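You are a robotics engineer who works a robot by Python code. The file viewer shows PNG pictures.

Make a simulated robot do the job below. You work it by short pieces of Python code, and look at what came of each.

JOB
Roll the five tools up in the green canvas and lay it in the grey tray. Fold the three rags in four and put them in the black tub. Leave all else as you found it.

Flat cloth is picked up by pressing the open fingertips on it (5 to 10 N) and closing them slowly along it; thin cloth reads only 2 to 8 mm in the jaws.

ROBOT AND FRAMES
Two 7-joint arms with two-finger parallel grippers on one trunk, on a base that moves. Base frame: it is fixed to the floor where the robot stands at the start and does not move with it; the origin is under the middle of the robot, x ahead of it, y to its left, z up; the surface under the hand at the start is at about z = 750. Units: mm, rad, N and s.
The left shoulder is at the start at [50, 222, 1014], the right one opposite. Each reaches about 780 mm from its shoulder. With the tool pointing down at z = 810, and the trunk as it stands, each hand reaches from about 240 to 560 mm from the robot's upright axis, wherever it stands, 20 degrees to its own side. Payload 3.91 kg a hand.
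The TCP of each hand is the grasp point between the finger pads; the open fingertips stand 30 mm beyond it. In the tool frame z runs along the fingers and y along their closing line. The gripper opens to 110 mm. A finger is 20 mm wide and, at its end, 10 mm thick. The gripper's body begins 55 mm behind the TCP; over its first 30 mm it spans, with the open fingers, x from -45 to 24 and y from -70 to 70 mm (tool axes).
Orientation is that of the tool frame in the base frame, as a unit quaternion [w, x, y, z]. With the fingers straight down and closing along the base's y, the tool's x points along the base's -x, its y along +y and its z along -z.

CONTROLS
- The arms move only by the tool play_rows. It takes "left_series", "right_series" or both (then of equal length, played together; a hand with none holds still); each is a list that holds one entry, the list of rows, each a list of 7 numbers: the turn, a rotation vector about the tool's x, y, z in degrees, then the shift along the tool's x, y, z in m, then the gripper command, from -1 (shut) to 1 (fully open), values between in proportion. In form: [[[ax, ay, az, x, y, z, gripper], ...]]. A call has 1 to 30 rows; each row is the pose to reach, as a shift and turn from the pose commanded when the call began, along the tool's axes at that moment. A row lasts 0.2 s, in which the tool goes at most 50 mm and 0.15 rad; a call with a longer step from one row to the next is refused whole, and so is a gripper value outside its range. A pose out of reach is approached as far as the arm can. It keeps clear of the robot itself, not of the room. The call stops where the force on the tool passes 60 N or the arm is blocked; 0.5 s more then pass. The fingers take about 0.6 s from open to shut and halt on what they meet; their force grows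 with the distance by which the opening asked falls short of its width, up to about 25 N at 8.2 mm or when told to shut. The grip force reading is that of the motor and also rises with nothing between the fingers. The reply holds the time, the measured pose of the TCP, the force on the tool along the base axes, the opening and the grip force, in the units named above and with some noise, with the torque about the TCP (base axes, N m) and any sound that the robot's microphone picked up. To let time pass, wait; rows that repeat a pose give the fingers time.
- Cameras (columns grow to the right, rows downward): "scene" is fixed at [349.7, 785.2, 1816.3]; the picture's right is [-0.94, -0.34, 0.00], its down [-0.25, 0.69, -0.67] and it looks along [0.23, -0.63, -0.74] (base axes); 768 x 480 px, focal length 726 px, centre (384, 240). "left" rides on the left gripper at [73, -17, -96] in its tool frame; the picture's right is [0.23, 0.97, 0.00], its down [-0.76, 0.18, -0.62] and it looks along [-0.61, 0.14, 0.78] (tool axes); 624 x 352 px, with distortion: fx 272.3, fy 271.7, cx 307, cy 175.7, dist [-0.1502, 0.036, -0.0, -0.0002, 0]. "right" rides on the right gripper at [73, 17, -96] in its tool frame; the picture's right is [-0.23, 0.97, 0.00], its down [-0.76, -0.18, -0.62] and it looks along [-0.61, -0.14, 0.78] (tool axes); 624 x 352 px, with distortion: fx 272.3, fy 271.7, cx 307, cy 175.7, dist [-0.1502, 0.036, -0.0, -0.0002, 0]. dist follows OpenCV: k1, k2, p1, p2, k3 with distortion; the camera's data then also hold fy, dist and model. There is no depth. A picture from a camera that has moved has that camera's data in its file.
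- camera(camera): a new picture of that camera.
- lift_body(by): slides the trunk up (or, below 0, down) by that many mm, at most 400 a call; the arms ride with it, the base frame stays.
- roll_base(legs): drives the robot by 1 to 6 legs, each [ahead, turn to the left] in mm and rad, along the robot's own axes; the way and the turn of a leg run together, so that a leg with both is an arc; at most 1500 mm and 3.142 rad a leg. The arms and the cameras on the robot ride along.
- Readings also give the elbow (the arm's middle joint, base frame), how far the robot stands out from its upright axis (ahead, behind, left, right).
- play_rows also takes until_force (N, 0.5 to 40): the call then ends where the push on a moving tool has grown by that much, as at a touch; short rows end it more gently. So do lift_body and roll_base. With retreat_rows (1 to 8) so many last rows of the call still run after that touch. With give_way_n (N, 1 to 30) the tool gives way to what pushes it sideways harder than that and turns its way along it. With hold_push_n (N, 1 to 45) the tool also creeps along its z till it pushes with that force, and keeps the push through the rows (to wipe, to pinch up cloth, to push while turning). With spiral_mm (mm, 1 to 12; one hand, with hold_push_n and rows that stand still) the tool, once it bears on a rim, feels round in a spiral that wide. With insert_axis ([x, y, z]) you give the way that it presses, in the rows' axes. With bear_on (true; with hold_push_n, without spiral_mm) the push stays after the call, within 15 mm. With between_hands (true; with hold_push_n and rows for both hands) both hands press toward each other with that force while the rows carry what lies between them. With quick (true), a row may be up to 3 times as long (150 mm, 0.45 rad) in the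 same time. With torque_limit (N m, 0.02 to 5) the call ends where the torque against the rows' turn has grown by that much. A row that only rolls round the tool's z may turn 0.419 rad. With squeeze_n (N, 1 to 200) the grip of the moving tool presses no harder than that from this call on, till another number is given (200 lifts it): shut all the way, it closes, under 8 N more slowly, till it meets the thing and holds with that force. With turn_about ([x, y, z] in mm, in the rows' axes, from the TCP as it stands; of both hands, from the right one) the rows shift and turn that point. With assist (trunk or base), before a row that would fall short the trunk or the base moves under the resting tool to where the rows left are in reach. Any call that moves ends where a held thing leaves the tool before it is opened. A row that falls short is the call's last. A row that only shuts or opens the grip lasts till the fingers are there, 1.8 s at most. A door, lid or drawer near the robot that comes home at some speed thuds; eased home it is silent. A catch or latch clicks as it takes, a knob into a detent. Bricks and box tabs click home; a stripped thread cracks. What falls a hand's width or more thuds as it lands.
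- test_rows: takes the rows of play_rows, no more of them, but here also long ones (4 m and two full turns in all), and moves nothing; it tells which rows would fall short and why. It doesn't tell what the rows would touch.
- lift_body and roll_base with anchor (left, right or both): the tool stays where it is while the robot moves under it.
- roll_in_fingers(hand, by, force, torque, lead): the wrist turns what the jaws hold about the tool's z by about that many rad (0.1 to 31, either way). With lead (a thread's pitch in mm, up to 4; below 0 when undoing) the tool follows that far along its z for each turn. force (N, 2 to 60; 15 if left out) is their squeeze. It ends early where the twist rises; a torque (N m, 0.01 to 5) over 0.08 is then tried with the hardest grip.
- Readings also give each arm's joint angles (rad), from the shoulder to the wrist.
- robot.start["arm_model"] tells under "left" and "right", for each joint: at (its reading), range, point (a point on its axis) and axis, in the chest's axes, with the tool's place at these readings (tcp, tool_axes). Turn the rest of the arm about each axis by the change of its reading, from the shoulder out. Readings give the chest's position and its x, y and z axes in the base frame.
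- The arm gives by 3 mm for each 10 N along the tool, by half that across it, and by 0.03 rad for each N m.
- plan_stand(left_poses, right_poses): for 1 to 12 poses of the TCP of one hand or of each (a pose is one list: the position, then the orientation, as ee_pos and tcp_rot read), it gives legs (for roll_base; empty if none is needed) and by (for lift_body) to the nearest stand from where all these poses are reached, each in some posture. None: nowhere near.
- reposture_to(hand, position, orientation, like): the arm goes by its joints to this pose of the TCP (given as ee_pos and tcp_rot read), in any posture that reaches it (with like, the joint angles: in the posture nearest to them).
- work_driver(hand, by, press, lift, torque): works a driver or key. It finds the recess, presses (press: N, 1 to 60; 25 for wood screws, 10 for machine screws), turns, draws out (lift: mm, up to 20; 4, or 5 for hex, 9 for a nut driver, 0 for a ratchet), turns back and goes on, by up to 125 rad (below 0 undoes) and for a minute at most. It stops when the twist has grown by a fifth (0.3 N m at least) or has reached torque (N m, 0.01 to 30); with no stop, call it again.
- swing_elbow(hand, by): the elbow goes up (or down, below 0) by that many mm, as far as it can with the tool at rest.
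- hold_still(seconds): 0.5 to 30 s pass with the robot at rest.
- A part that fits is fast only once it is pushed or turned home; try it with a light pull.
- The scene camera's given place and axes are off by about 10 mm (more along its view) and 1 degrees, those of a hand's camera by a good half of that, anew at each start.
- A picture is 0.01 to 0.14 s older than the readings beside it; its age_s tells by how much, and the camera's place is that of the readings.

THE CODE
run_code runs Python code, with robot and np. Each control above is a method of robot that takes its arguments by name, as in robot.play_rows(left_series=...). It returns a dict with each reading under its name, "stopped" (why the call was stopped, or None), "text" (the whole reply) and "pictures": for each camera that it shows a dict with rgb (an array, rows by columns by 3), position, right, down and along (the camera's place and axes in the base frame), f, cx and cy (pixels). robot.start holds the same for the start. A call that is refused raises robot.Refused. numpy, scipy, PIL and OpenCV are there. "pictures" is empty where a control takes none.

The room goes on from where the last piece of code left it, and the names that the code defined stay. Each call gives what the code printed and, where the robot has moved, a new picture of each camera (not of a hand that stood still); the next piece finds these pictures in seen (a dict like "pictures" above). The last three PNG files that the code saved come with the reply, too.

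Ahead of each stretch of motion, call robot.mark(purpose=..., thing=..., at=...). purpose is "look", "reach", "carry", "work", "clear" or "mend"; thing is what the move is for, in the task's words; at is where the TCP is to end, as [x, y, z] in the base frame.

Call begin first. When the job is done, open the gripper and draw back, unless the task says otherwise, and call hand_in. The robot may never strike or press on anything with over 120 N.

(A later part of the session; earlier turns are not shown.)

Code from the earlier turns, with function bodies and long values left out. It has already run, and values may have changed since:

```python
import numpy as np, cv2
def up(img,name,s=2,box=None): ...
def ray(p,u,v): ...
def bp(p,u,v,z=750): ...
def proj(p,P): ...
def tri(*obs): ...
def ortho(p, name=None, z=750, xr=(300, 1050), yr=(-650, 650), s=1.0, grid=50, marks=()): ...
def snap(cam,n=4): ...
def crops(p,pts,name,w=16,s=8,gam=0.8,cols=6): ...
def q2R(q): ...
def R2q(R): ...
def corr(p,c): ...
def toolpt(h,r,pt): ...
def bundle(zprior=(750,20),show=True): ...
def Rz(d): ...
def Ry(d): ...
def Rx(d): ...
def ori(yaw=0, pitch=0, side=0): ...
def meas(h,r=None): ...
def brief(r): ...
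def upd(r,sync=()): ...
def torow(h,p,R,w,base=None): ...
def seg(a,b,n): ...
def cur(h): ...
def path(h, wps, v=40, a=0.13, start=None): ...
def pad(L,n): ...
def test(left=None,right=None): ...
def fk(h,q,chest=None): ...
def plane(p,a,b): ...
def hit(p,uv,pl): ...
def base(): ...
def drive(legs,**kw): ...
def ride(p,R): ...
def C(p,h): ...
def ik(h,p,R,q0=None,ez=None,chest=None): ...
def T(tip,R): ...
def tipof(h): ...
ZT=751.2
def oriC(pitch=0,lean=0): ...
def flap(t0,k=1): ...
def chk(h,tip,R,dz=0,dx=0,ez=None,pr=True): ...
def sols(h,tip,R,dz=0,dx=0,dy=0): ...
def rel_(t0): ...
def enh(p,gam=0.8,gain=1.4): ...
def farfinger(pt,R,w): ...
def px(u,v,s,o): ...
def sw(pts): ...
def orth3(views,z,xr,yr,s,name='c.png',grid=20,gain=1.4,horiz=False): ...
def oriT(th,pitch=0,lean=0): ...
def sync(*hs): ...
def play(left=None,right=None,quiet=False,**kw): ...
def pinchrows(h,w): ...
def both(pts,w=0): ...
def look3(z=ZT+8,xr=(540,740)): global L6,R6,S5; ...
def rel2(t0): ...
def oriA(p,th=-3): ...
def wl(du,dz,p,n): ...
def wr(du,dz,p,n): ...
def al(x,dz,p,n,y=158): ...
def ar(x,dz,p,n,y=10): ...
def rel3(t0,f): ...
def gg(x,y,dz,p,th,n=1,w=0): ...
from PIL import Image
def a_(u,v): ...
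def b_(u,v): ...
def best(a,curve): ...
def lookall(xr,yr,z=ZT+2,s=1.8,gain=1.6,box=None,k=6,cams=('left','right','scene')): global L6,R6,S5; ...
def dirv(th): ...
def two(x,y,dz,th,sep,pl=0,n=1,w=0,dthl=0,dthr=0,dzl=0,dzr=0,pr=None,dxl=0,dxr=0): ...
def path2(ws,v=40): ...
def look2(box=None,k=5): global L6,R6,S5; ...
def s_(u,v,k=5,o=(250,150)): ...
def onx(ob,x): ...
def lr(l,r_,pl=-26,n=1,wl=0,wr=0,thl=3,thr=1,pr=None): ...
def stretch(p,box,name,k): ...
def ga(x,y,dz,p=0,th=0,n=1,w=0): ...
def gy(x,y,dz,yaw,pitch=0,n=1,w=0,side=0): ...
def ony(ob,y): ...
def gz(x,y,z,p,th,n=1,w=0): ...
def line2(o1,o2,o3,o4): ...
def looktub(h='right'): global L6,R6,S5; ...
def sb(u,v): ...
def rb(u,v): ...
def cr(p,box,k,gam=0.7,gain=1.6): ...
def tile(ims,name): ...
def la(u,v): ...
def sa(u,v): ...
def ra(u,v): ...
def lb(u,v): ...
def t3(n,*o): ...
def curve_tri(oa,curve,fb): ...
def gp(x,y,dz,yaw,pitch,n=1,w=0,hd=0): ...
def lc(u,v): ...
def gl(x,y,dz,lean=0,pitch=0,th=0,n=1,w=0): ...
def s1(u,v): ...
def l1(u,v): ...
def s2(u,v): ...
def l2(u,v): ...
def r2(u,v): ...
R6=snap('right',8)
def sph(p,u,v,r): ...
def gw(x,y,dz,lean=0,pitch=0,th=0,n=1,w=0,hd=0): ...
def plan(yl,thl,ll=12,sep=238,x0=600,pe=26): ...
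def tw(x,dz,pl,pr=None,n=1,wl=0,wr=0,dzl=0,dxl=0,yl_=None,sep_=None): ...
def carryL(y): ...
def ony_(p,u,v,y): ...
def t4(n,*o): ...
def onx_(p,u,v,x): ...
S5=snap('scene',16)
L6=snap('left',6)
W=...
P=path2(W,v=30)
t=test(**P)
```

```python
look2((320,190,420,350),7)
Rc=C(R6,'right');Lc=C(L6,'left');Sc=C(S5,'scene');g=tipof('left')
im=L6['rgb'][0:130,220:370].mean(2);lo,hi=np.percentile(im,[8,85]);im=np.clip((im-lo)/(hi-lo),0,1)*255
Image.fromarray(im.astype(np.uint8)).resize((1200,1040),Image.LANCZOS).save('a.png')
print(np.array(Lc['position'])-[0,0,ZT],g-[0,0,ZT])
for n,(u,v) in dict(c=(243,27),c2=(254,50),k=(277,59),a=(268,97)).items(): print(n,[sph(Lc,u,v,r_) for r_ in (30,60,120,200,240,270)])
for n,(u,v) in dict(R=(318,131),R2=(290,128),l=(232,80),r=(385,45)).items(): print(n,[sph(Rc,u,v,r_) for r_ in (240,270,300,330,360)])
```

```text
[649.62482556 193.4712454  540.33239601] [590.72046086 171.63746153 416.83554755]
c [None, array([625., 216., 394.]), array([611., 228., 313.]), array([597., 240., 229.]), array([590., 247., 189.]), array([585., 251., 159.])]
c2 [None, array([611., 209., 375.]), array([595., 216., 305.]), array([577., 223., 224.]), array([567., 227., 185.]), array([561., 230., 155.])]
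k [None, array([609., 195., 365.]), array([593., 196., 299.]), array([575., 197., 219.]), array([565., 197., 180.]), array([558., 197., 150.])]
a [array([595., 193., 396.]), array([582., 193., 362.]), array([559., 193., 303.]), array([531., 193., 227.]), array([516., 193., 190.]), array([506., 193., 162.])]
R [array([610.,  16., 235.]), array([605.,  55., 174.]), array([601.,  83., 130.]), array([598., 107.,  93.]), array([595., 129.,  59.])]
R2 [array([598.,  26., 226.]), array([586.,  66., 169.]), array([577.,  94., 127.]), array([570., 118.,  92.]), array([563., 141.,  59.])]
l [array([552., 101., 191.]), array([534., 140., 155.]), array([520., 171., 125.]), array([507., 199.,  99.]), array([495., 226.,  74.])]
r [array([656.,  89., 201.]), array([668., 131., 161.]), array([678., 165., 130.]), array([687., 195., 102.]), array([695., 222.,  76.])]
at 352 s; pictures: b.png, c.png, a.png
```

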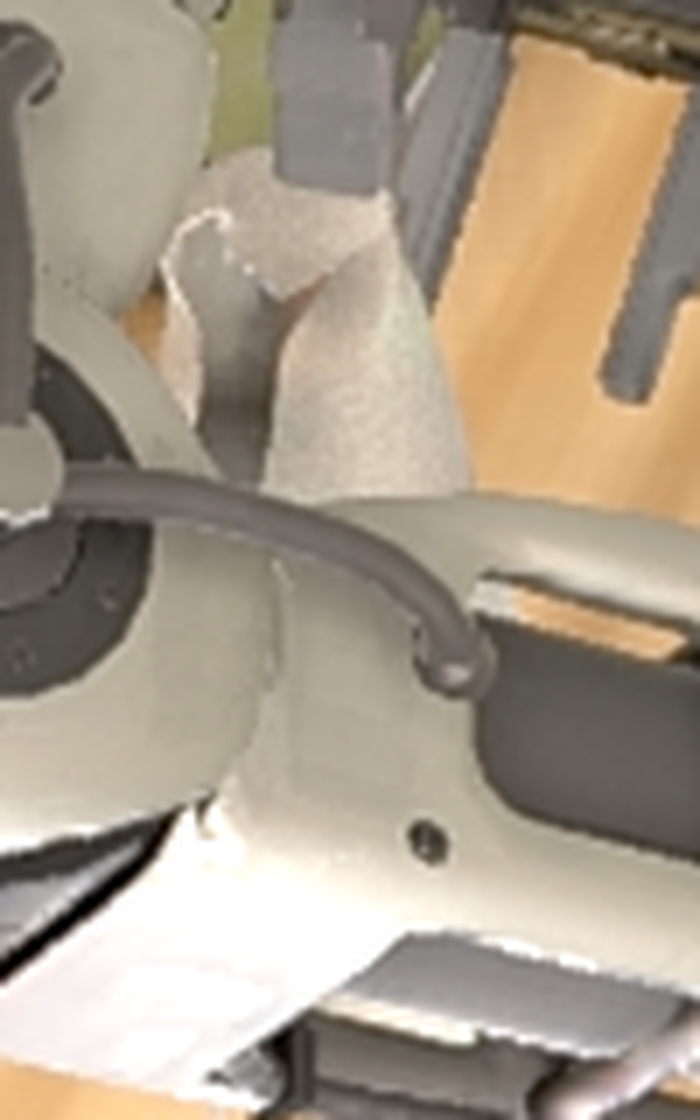

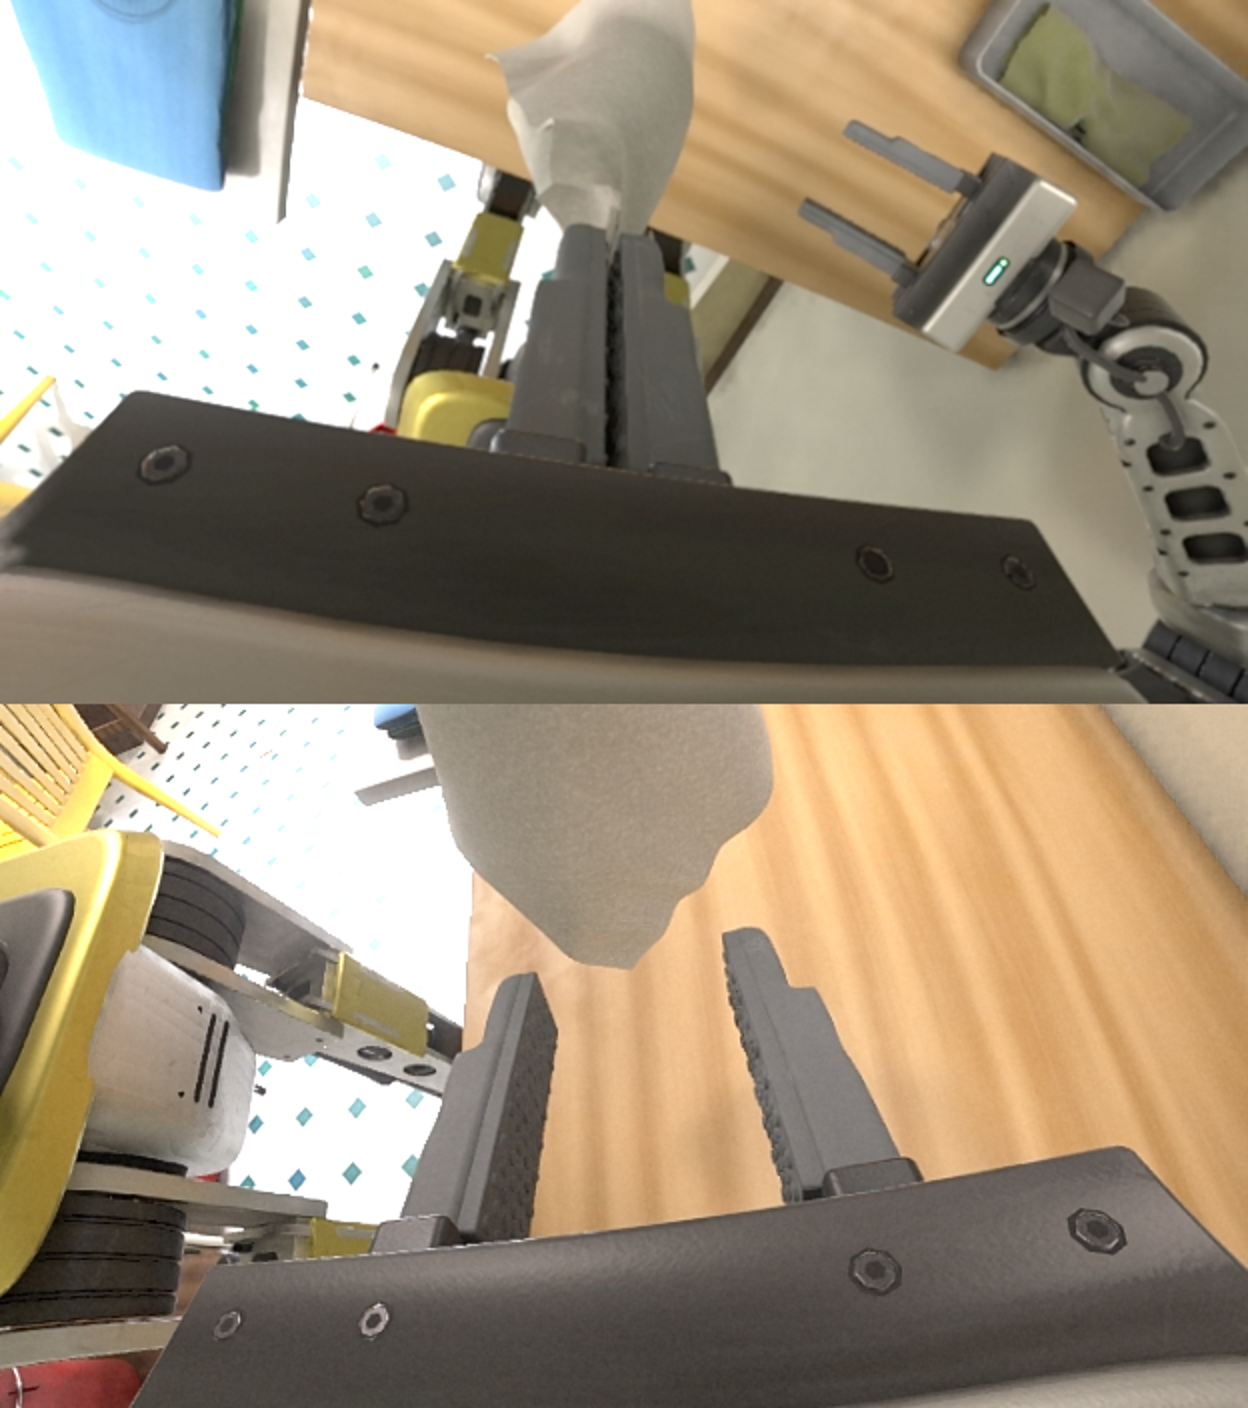

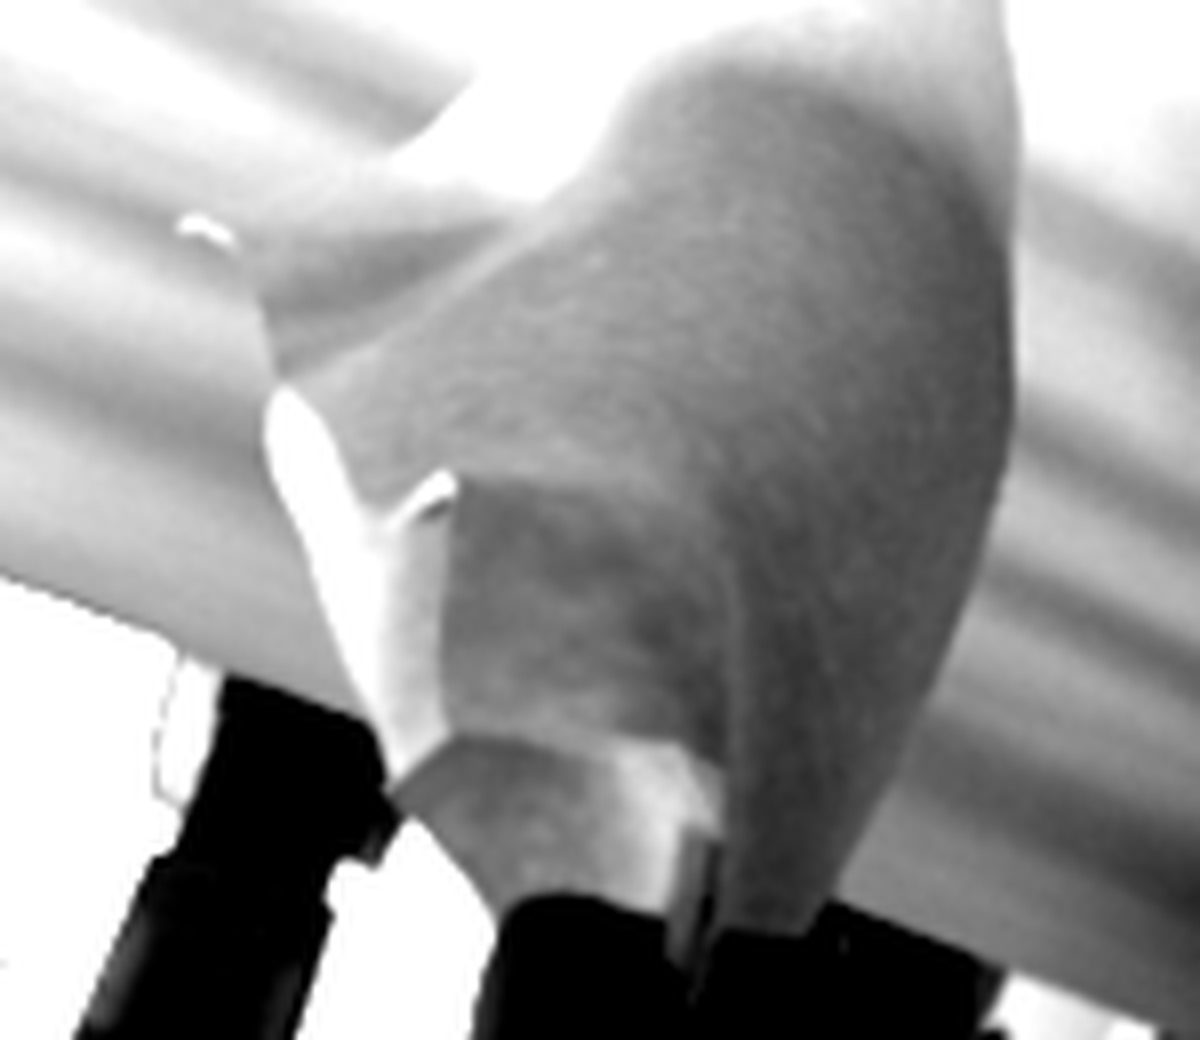

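```python
robot.mark(purpose='work',thing='white rag',at=[590,180,ZT+446])
P=path('left',[gl(590,176,416,0,0,8,10,0),gl(590,180,416,0,0,92,10,0)],a=0.145)
print(len(P));t=test(left=P)
if 'every row' in t['text']: r=play(left=P)
```

```text
22
every row is in reach
resync left [ 1.3 -1.   0. ]
t=357.2 stopped=None base=[270.9, 112.7, 0.003]
 left p=[591.3, 179.0, 1197.2] F=[0.3, 0.5, 0.0] w=2.0 ff=25.0 el=[482.0, 439.0, 1446.0] q=[2.56, 0.44, -2.05, 1.99, 2.41, -1.32, 1.25]
 right p=[606.4, 3.1, 970.9] F=[0.0, -0.8, 2.8] w=44.8 ff=0.0 el=[448.0, -380.0, 1169.0] q=[1.21, 1.16, -1.75, 2.08, -0.75, 0.53, -1.46]
at 357 s; pictures: scene, left
```

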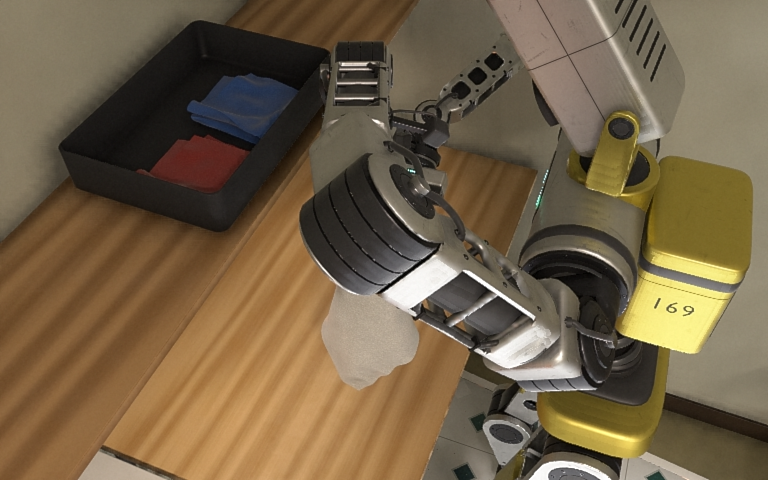

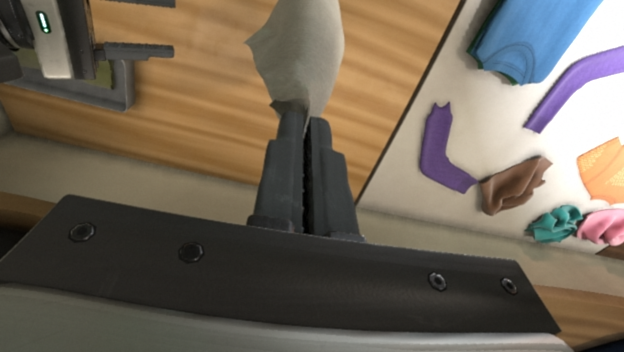

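```python
import time;time.sleep(2)
look2((320,190,420,350),7)
Rc=C(R6,'right');Lc=C(L6,'left');Sc=C(S5,'scene');g=tipof('left')
tile([cr(R6,(170,0,420,170),3,0.8,1.4),cr(L6,(220,0,400,170),3,0.8,1.3)],'a.png')
```

```text
at 359 s; pictures: b.png, c.png, a.png
```

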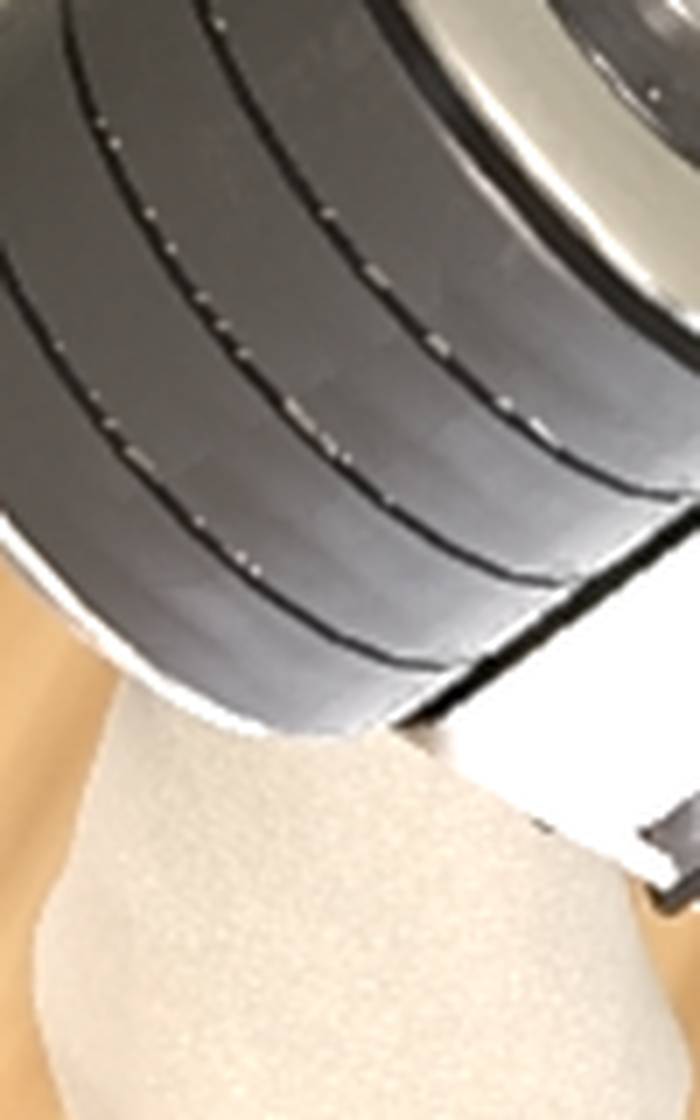

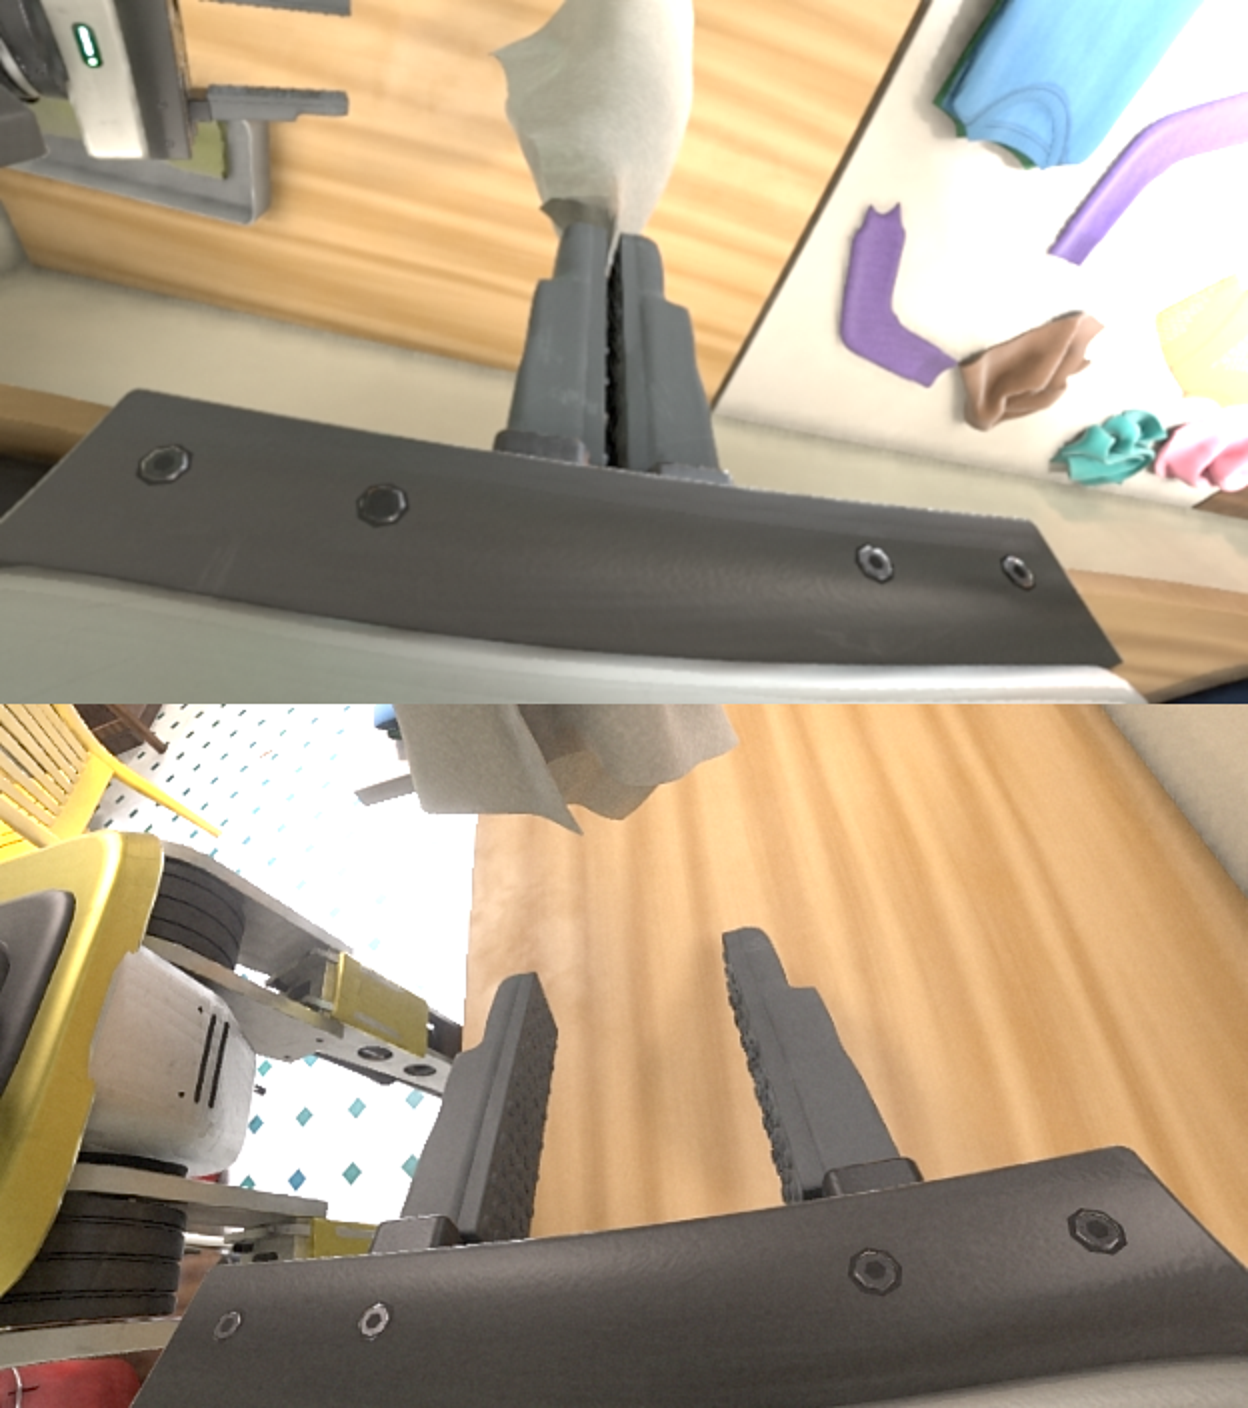

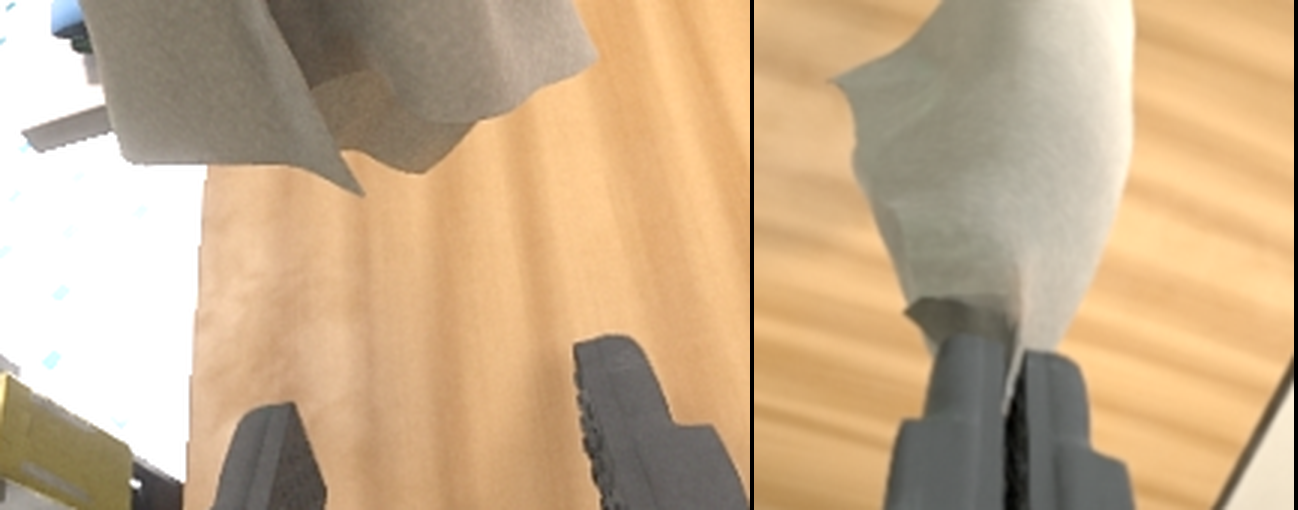

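```python
S1=t3('S1',(Rc,291.5,65.5),(Lc,244.5,27));print(np.linalg.norm(S1-g),g-[0,0,ZT])
for n,(u,v) in dict(S2=(369,19),e=(360,0),b1=(347,30),b2=(330,41),R=(311,58),fl=(212,54)).items():
    print(n,[sph(Rc,u,v,r_) for r_ in (200,220,240,260,280,330,360)])
for r_ in (200,220,240,260,280):
    X=sph(Rc,369,19,r_)+[0,0,ZT];print(r_,proj(Sc,X).round(0),proj(Lc,X).round(0))
up(enh(S5,0.8,1.3)['rgb'],'b.png',7,(300,260,450,410))
im=R6['rgb'][0:90,190:400].mean(2);lo,hi=np.percentile(im,[2,60]);im=np.clip((im-lo)/(hi-lo),0,1)*255
Image.fromarray(im.astype(np.uint8)).resize((1260,540),Image.LANCZOS).save('a.png')
```

```text
S1 [594.4 107.2 184.1] [0.3 0.3]
242.8014622060926 [591.05910576 179.05614467 416.00101972]
S2 [None, array([646.,  86., 224.]), array([655., 130., 190.]), array([662., 160., 167.]), array([667., 186., 147.]), array([679., 240., 104.]), array([686., 270.,  81.])]
e [None, array([648., 124., 211.]), array([655., 161., 185.]), array([661., 190., 166.]), array([665., 215., 148.]), array([676., 271., 111.]), array([681., 301.,  90.])]
b1 [None, array([633.,  84., 222.]), array([639., 128., 186.]), array([642., 158., 162.]), array([645., 183., 141.]), array([652., 238.,  97.]), array([656., 267.,  73.])]
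b2 [None, array([623.,  75., 225.]), array([625., 121., 186.]), array([626., 151., 160.]), array([627., 177., 138.]), array([629., 231.,  92.]), array([631., 260.,  67.])]
R [None, array([613.,  52., 237.]), array([609., 106., 188.]), array([608., 136., 160.]), array([606., 161., 137.]), array([603., 214.,  88.]), array([601., 243.,  62.])]
fl [None, array([549., 105., 213.]), array([532., 140., 187.]), array([519., 167., 166.]), array([508., 191., 149.]), array([484., 242., 110.]), array([470., 270.,  89.])]
Traceback (most recent call last):
  File "code163", line 5, in <module>
    X=sph(Rc,369,19,r_)+[0,0,ZT];print(r_,proj(Sc,X).round(0),proj(Lc,X).round(0))
      ~~~~~~~~~~~~~~~~~^~~~~~~~~
TypeError: unsupported operand type(s) for +: 'NoneType' and 'list'
at 359 s; pictures: none, as the robot has not moved
```

```python
for r_ in (220,240,260,280):
    X=sph(Rc,369,19,r_)+[0,0,ZT];print(r_,X-[0,0,ZT],proj(Sc,X).round(0),proj(Lc,X).round(0))
up(enh(S5,0.8,1.3)['rgb'],'b.png',7,(300,260,450,410))
im=R6['rgb'][0:90,190:400].mean(2);lo,hi=np.percentile(im,[2,60]);im=np.clip((im-lo)/(hi-lo),0,1)*255
Image.fromarray(im.astype(np.uint8)).resize((1260,540),Image.LANCZOS).save('a.png')
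for n,(u,v) in dict(a=(321,328),b=(325,347),c=(340,378),R=(358,389),d=(381,377),e=(400,367),f=(418,353),g=(419,335)).items(): print(n,[sph(Sc,u,v,r_) for r_ in (240,270,300,330,350)])
```

```text
220 [646.  86. 224.] [356. 250.] [214.  74.]
240 [655. 130. 190.] [341. 283.] [254.  80.]
260 [662. 160. 167.] [330. 305.] [278.  84.]
280 [667. 186. 147.] [321. 324.] [295.  87.]
a [array([651., 218., 187.]), array([662., 199., 156.]), array([672., 180., 127.]), array([681., 162.,  99.]), array([688., 150.,  81.])]
b [array([631., 250., 190.]), array([642., 229., 156.]), array([652., 209., 124.]), array([662., 191.,  94.]), array([668., 179.,  75.])]
c [array([585., 302., 210.]), array([598., 276., 164.]), array([608., 255., 126.]), array([618., 235.,  92.]), array([624., 223.,  70.])]
R [array([552., 317., 223.]), array([565., 287., 170.]), array([575., 265., 129.]), array([584., 244.,  93.]), array([589., 232.,  70.])]
d [array([534., 278., 205.]), array([543., 252., 160.]), array([551., 230., 123.]), array([559., 210.,  89.]), array([563., 197.,  68.])]
e [array([515., 250., 200.]), array([523., 225., 159.]), array([530., 203., 123.]), array([536., 183.,  91.]), array([540., 170.,  70.])]
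f [array([499., 218., 198.]), array([506., 194., 160.]), array([511., 172., 127.]), array([517., 151.,  96.]), array([520., 138.,  76.])]
g [array([509., 183., 191.]), array([515., 160., 158.]), array([520., 139., 127.]), array([526., 119.,  98.]), array([529., 106.,  79.])]
at 359 s; pictures: b.png, a.png
```

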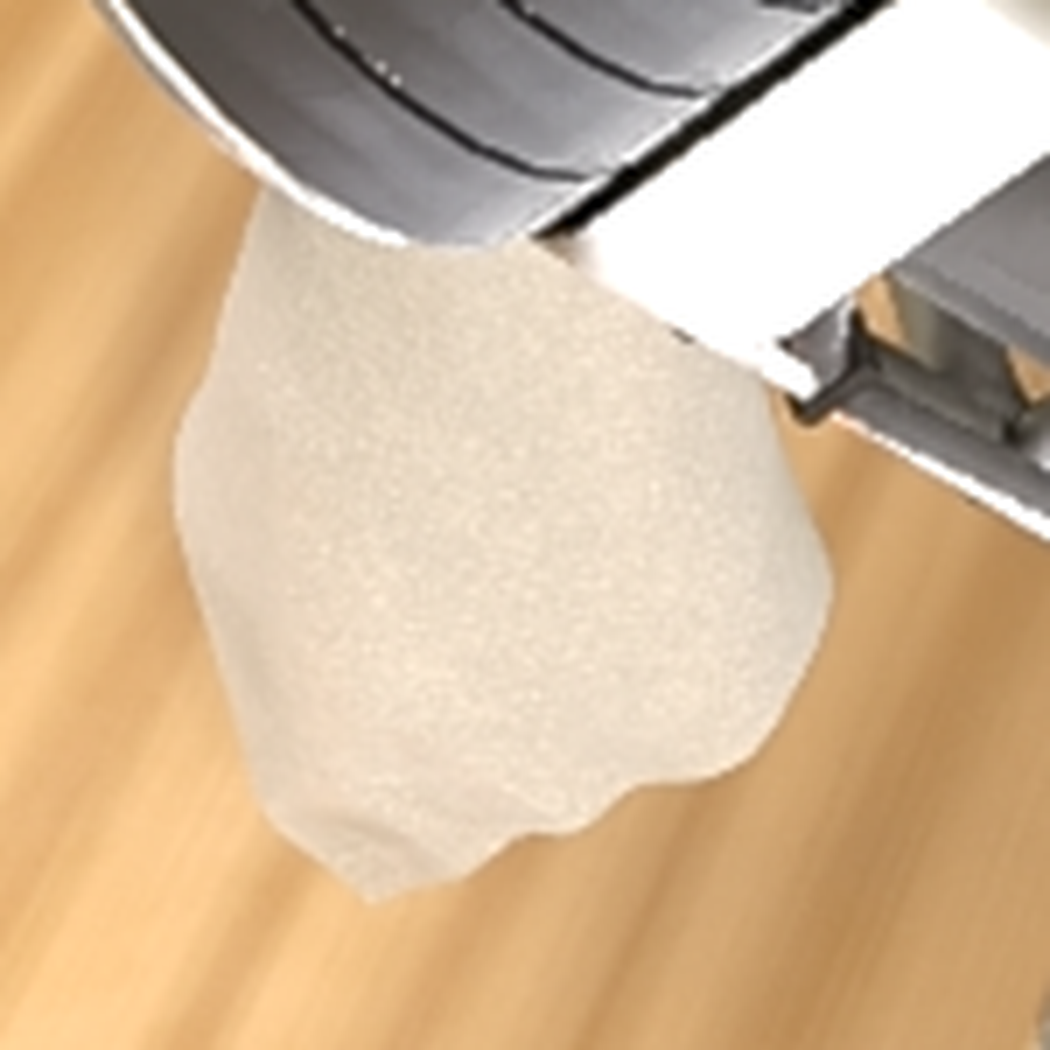

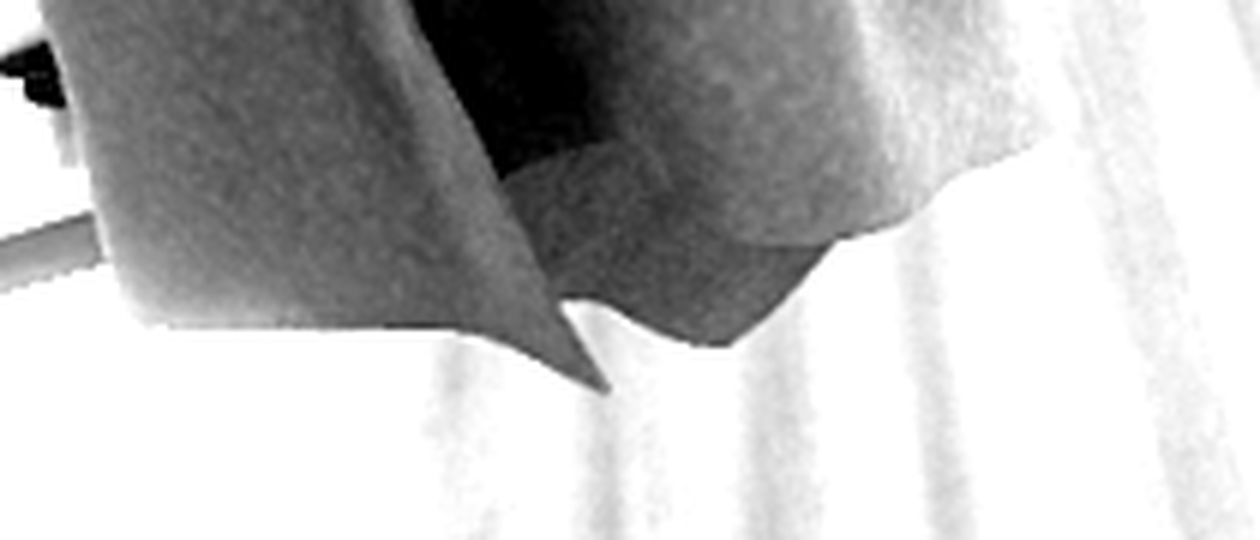

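```python
robot.mark(purpose='reach',thing='white rag',at=[595,96,ZT+201])
P=path('right',[gw(605,76,205,67,0,18,3,44),gw(584,121,191,70,0,25,4,40)])
t=test(right=P)
if 'every row' in t['text']:
    r=play(right=P)
    look2((320,190,420,350),7)
    Rc=C(R6,'right');Lc=C(L6,'left');Sc=C(S5,'scene');g=tipof('left')
    tile([cr(R6,(220,20,420,230),5,0.7,1.6)],'a.png');tile([cr(L6,(190,0,330,110),8,0.9,1.2)],'b.png')
```

```text
every row is in reach
t=361.1 stopped=None base=[270.9, 112.7, 0.003]
 left p=[591.7, 179.6, 1197.2] F=[1.7, 0.5, 0.1] w=2.0 ff=24.8 el=[483.0, 439.0, 1447.1] q=[2.56, 0.44, -2.05, 1.99, 2.4, -1.31, 1.25]
 right p=[596.6, 95.9, 953.2] F=[1.2, -1.9, 3.0] w=41.8 ff=0.0 el=[533.0, -298.0, 1118.0] q=[1.12, 0.73, -1.68, 1.74, -0.6, 0.86, -1.71]
at 363 s; pictures: scene, right, c.png, a.png, b.png
```

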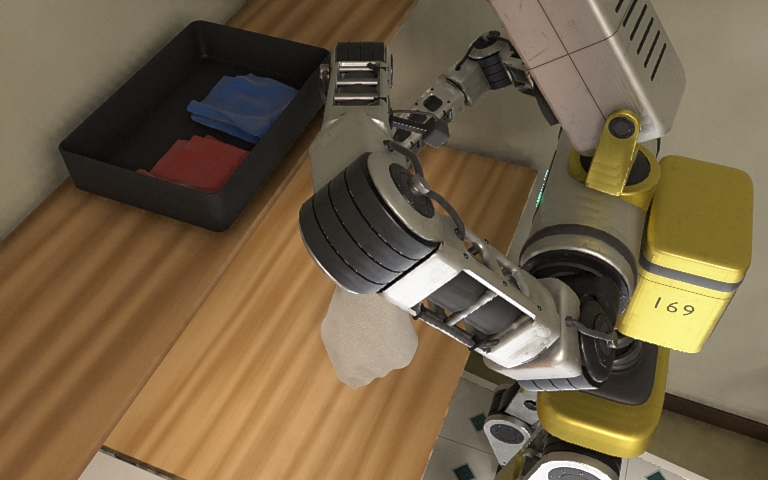

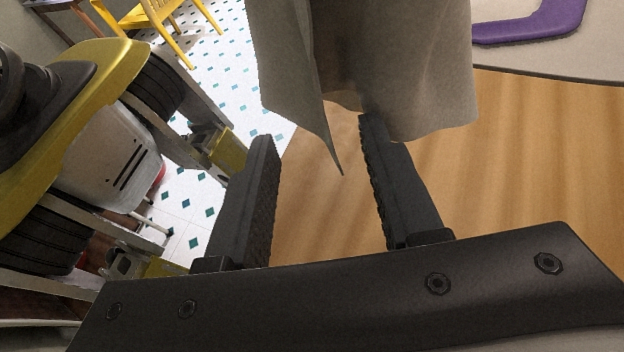

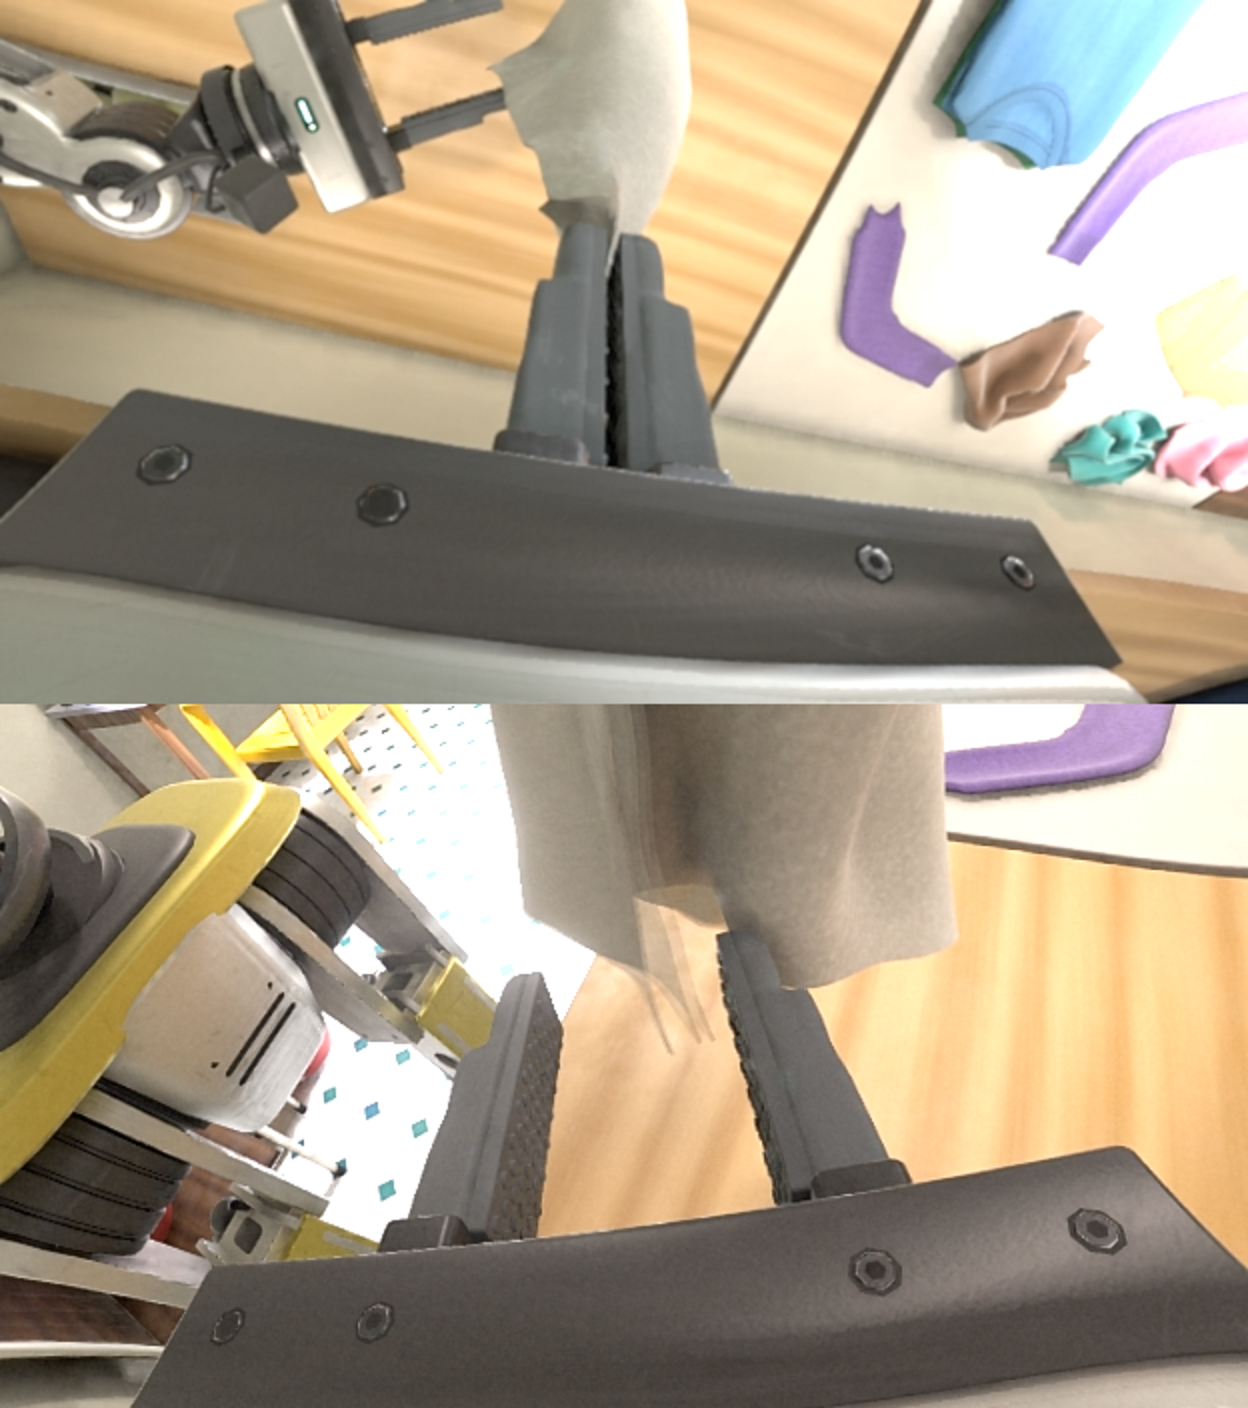

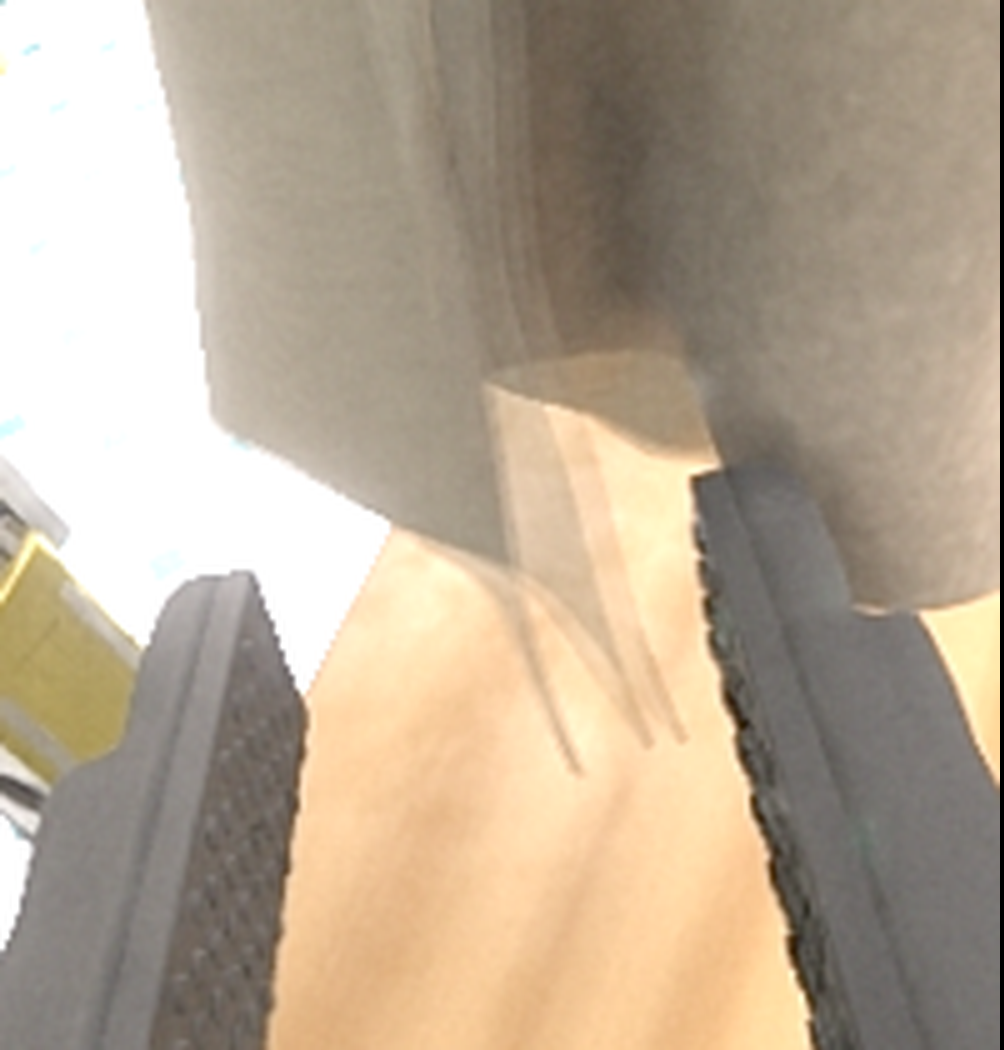

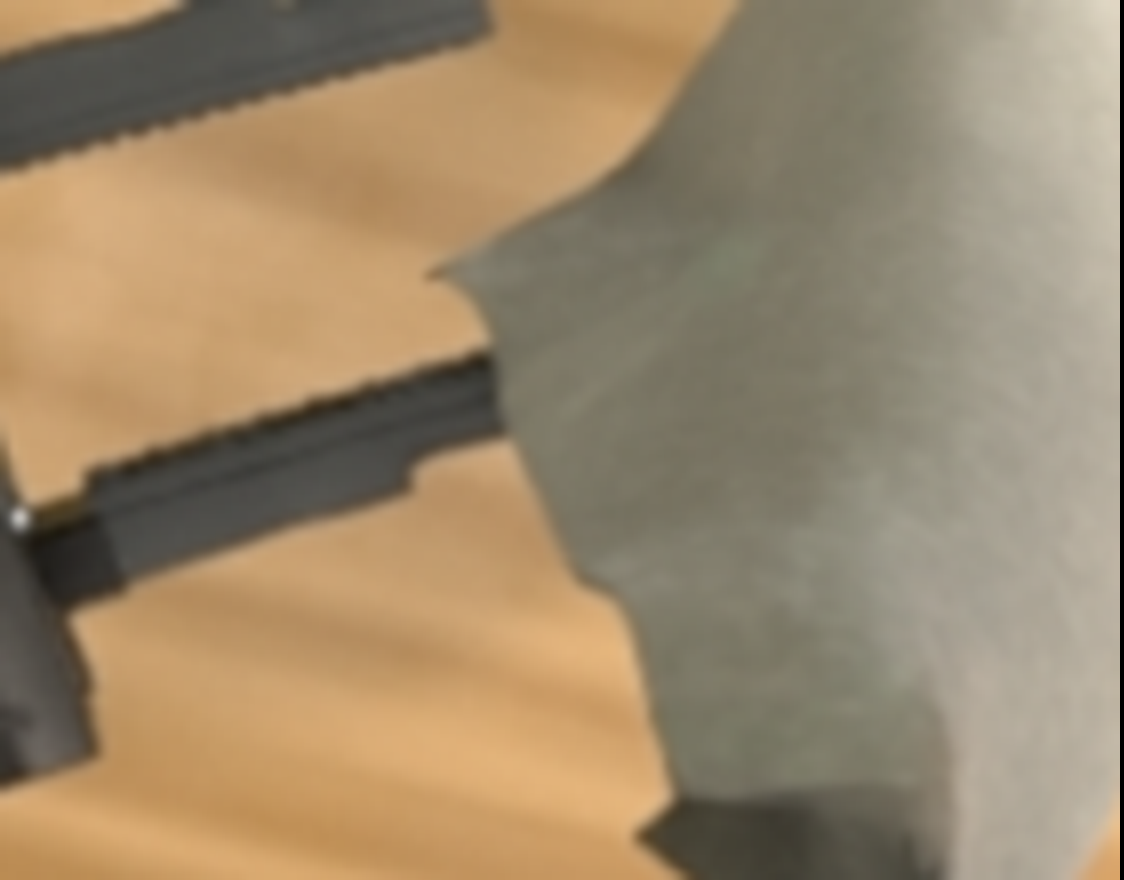

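```python
R6=snap('right',2);L6=snap('left',2);Rc=C(R6,'right');Lc=C(L6,'left')
tile([cr(R6,(240,60,420,220),4,0.7,1.6),cr(L6,(210,0,300,80),8,0.9,1.2)],'a.png')
X=t3('S1',(Rc,350,170),(Lc,243.3,34.3));p,R=meas('right');print((X-p)@R)
```

```text
S1 [603.2 108.6 189.1] [1.8 1.8]
[-9.17450362 11.37399427 12.55869172]
at 363 s; pictures: a.png
```

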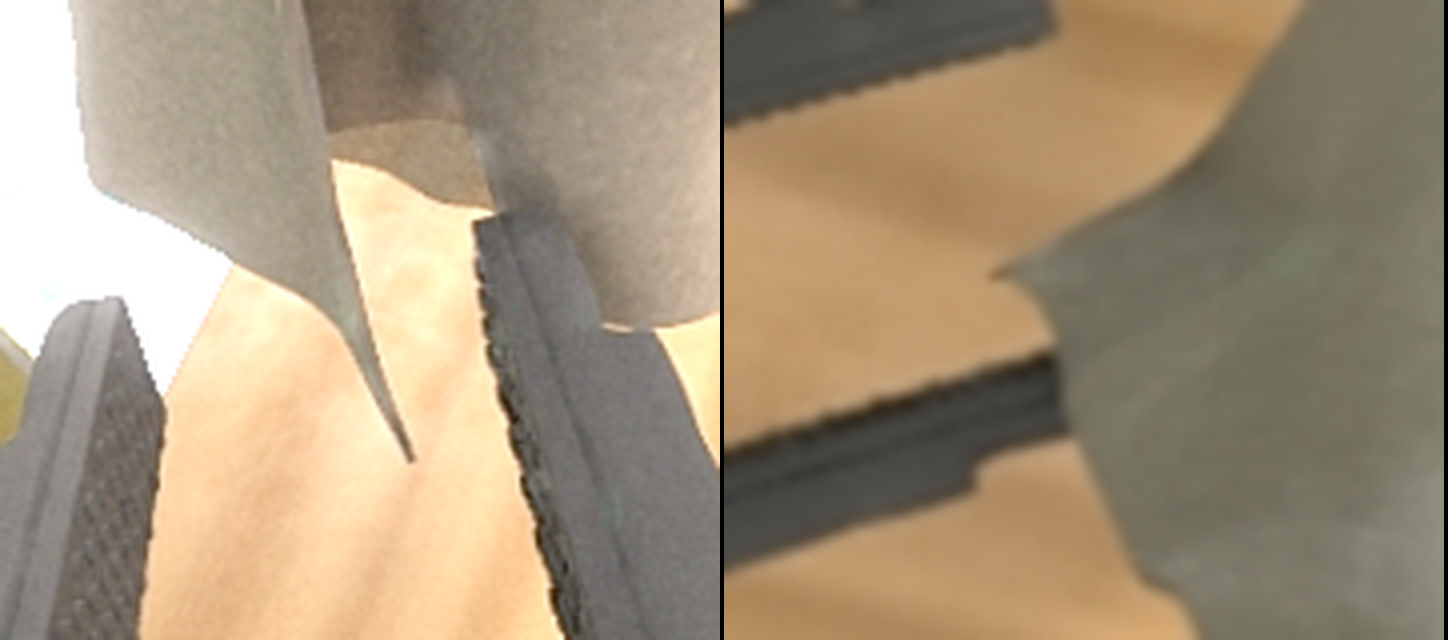

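```python
P=path('right',[gw(586,123,191,70,0,25,2,28),gw(587,124,191,70,0,25,2,16),gw(587,124,191,70,0,25,1,0),gw(587,124,191,70,0,25,2,0)])
r=play(right=P)
R6=snap('right',2);L6=snap('left',2)
tile([cr(R6,(240,40,420,200),4,0.7,1.6),cr(L6,(210,0,300,80),8,0.9,1.2)],'a.png')
print(np.linalg.norm(tipof('left')-tipof('right')))
```

```text
t=364.3 stopped=None base=[270.9, 112.7, 0.003]
 left p=[591.7, 179.6, 1197.2] F=[1.7, 0.5, 0.2] w=2.0 ff=25.4 el=[483.0, 439.0, 1447.1] q=[2.56, 0.44, -2.05, 1.99, 2.4, -1.31, 1.25]
 right p=[600.0, 98.6, 953.0] F=[1.1, 0.4, 1.8] w=2.0 ff=25.5 el=[535.0, -295.0, 1117.0] q=[1.13, 0.72, -1.67, 1.72, -0.6, 0.86, -1.7]
231.24583575925192
at 365 s; pictures: scene, right, a.png
```

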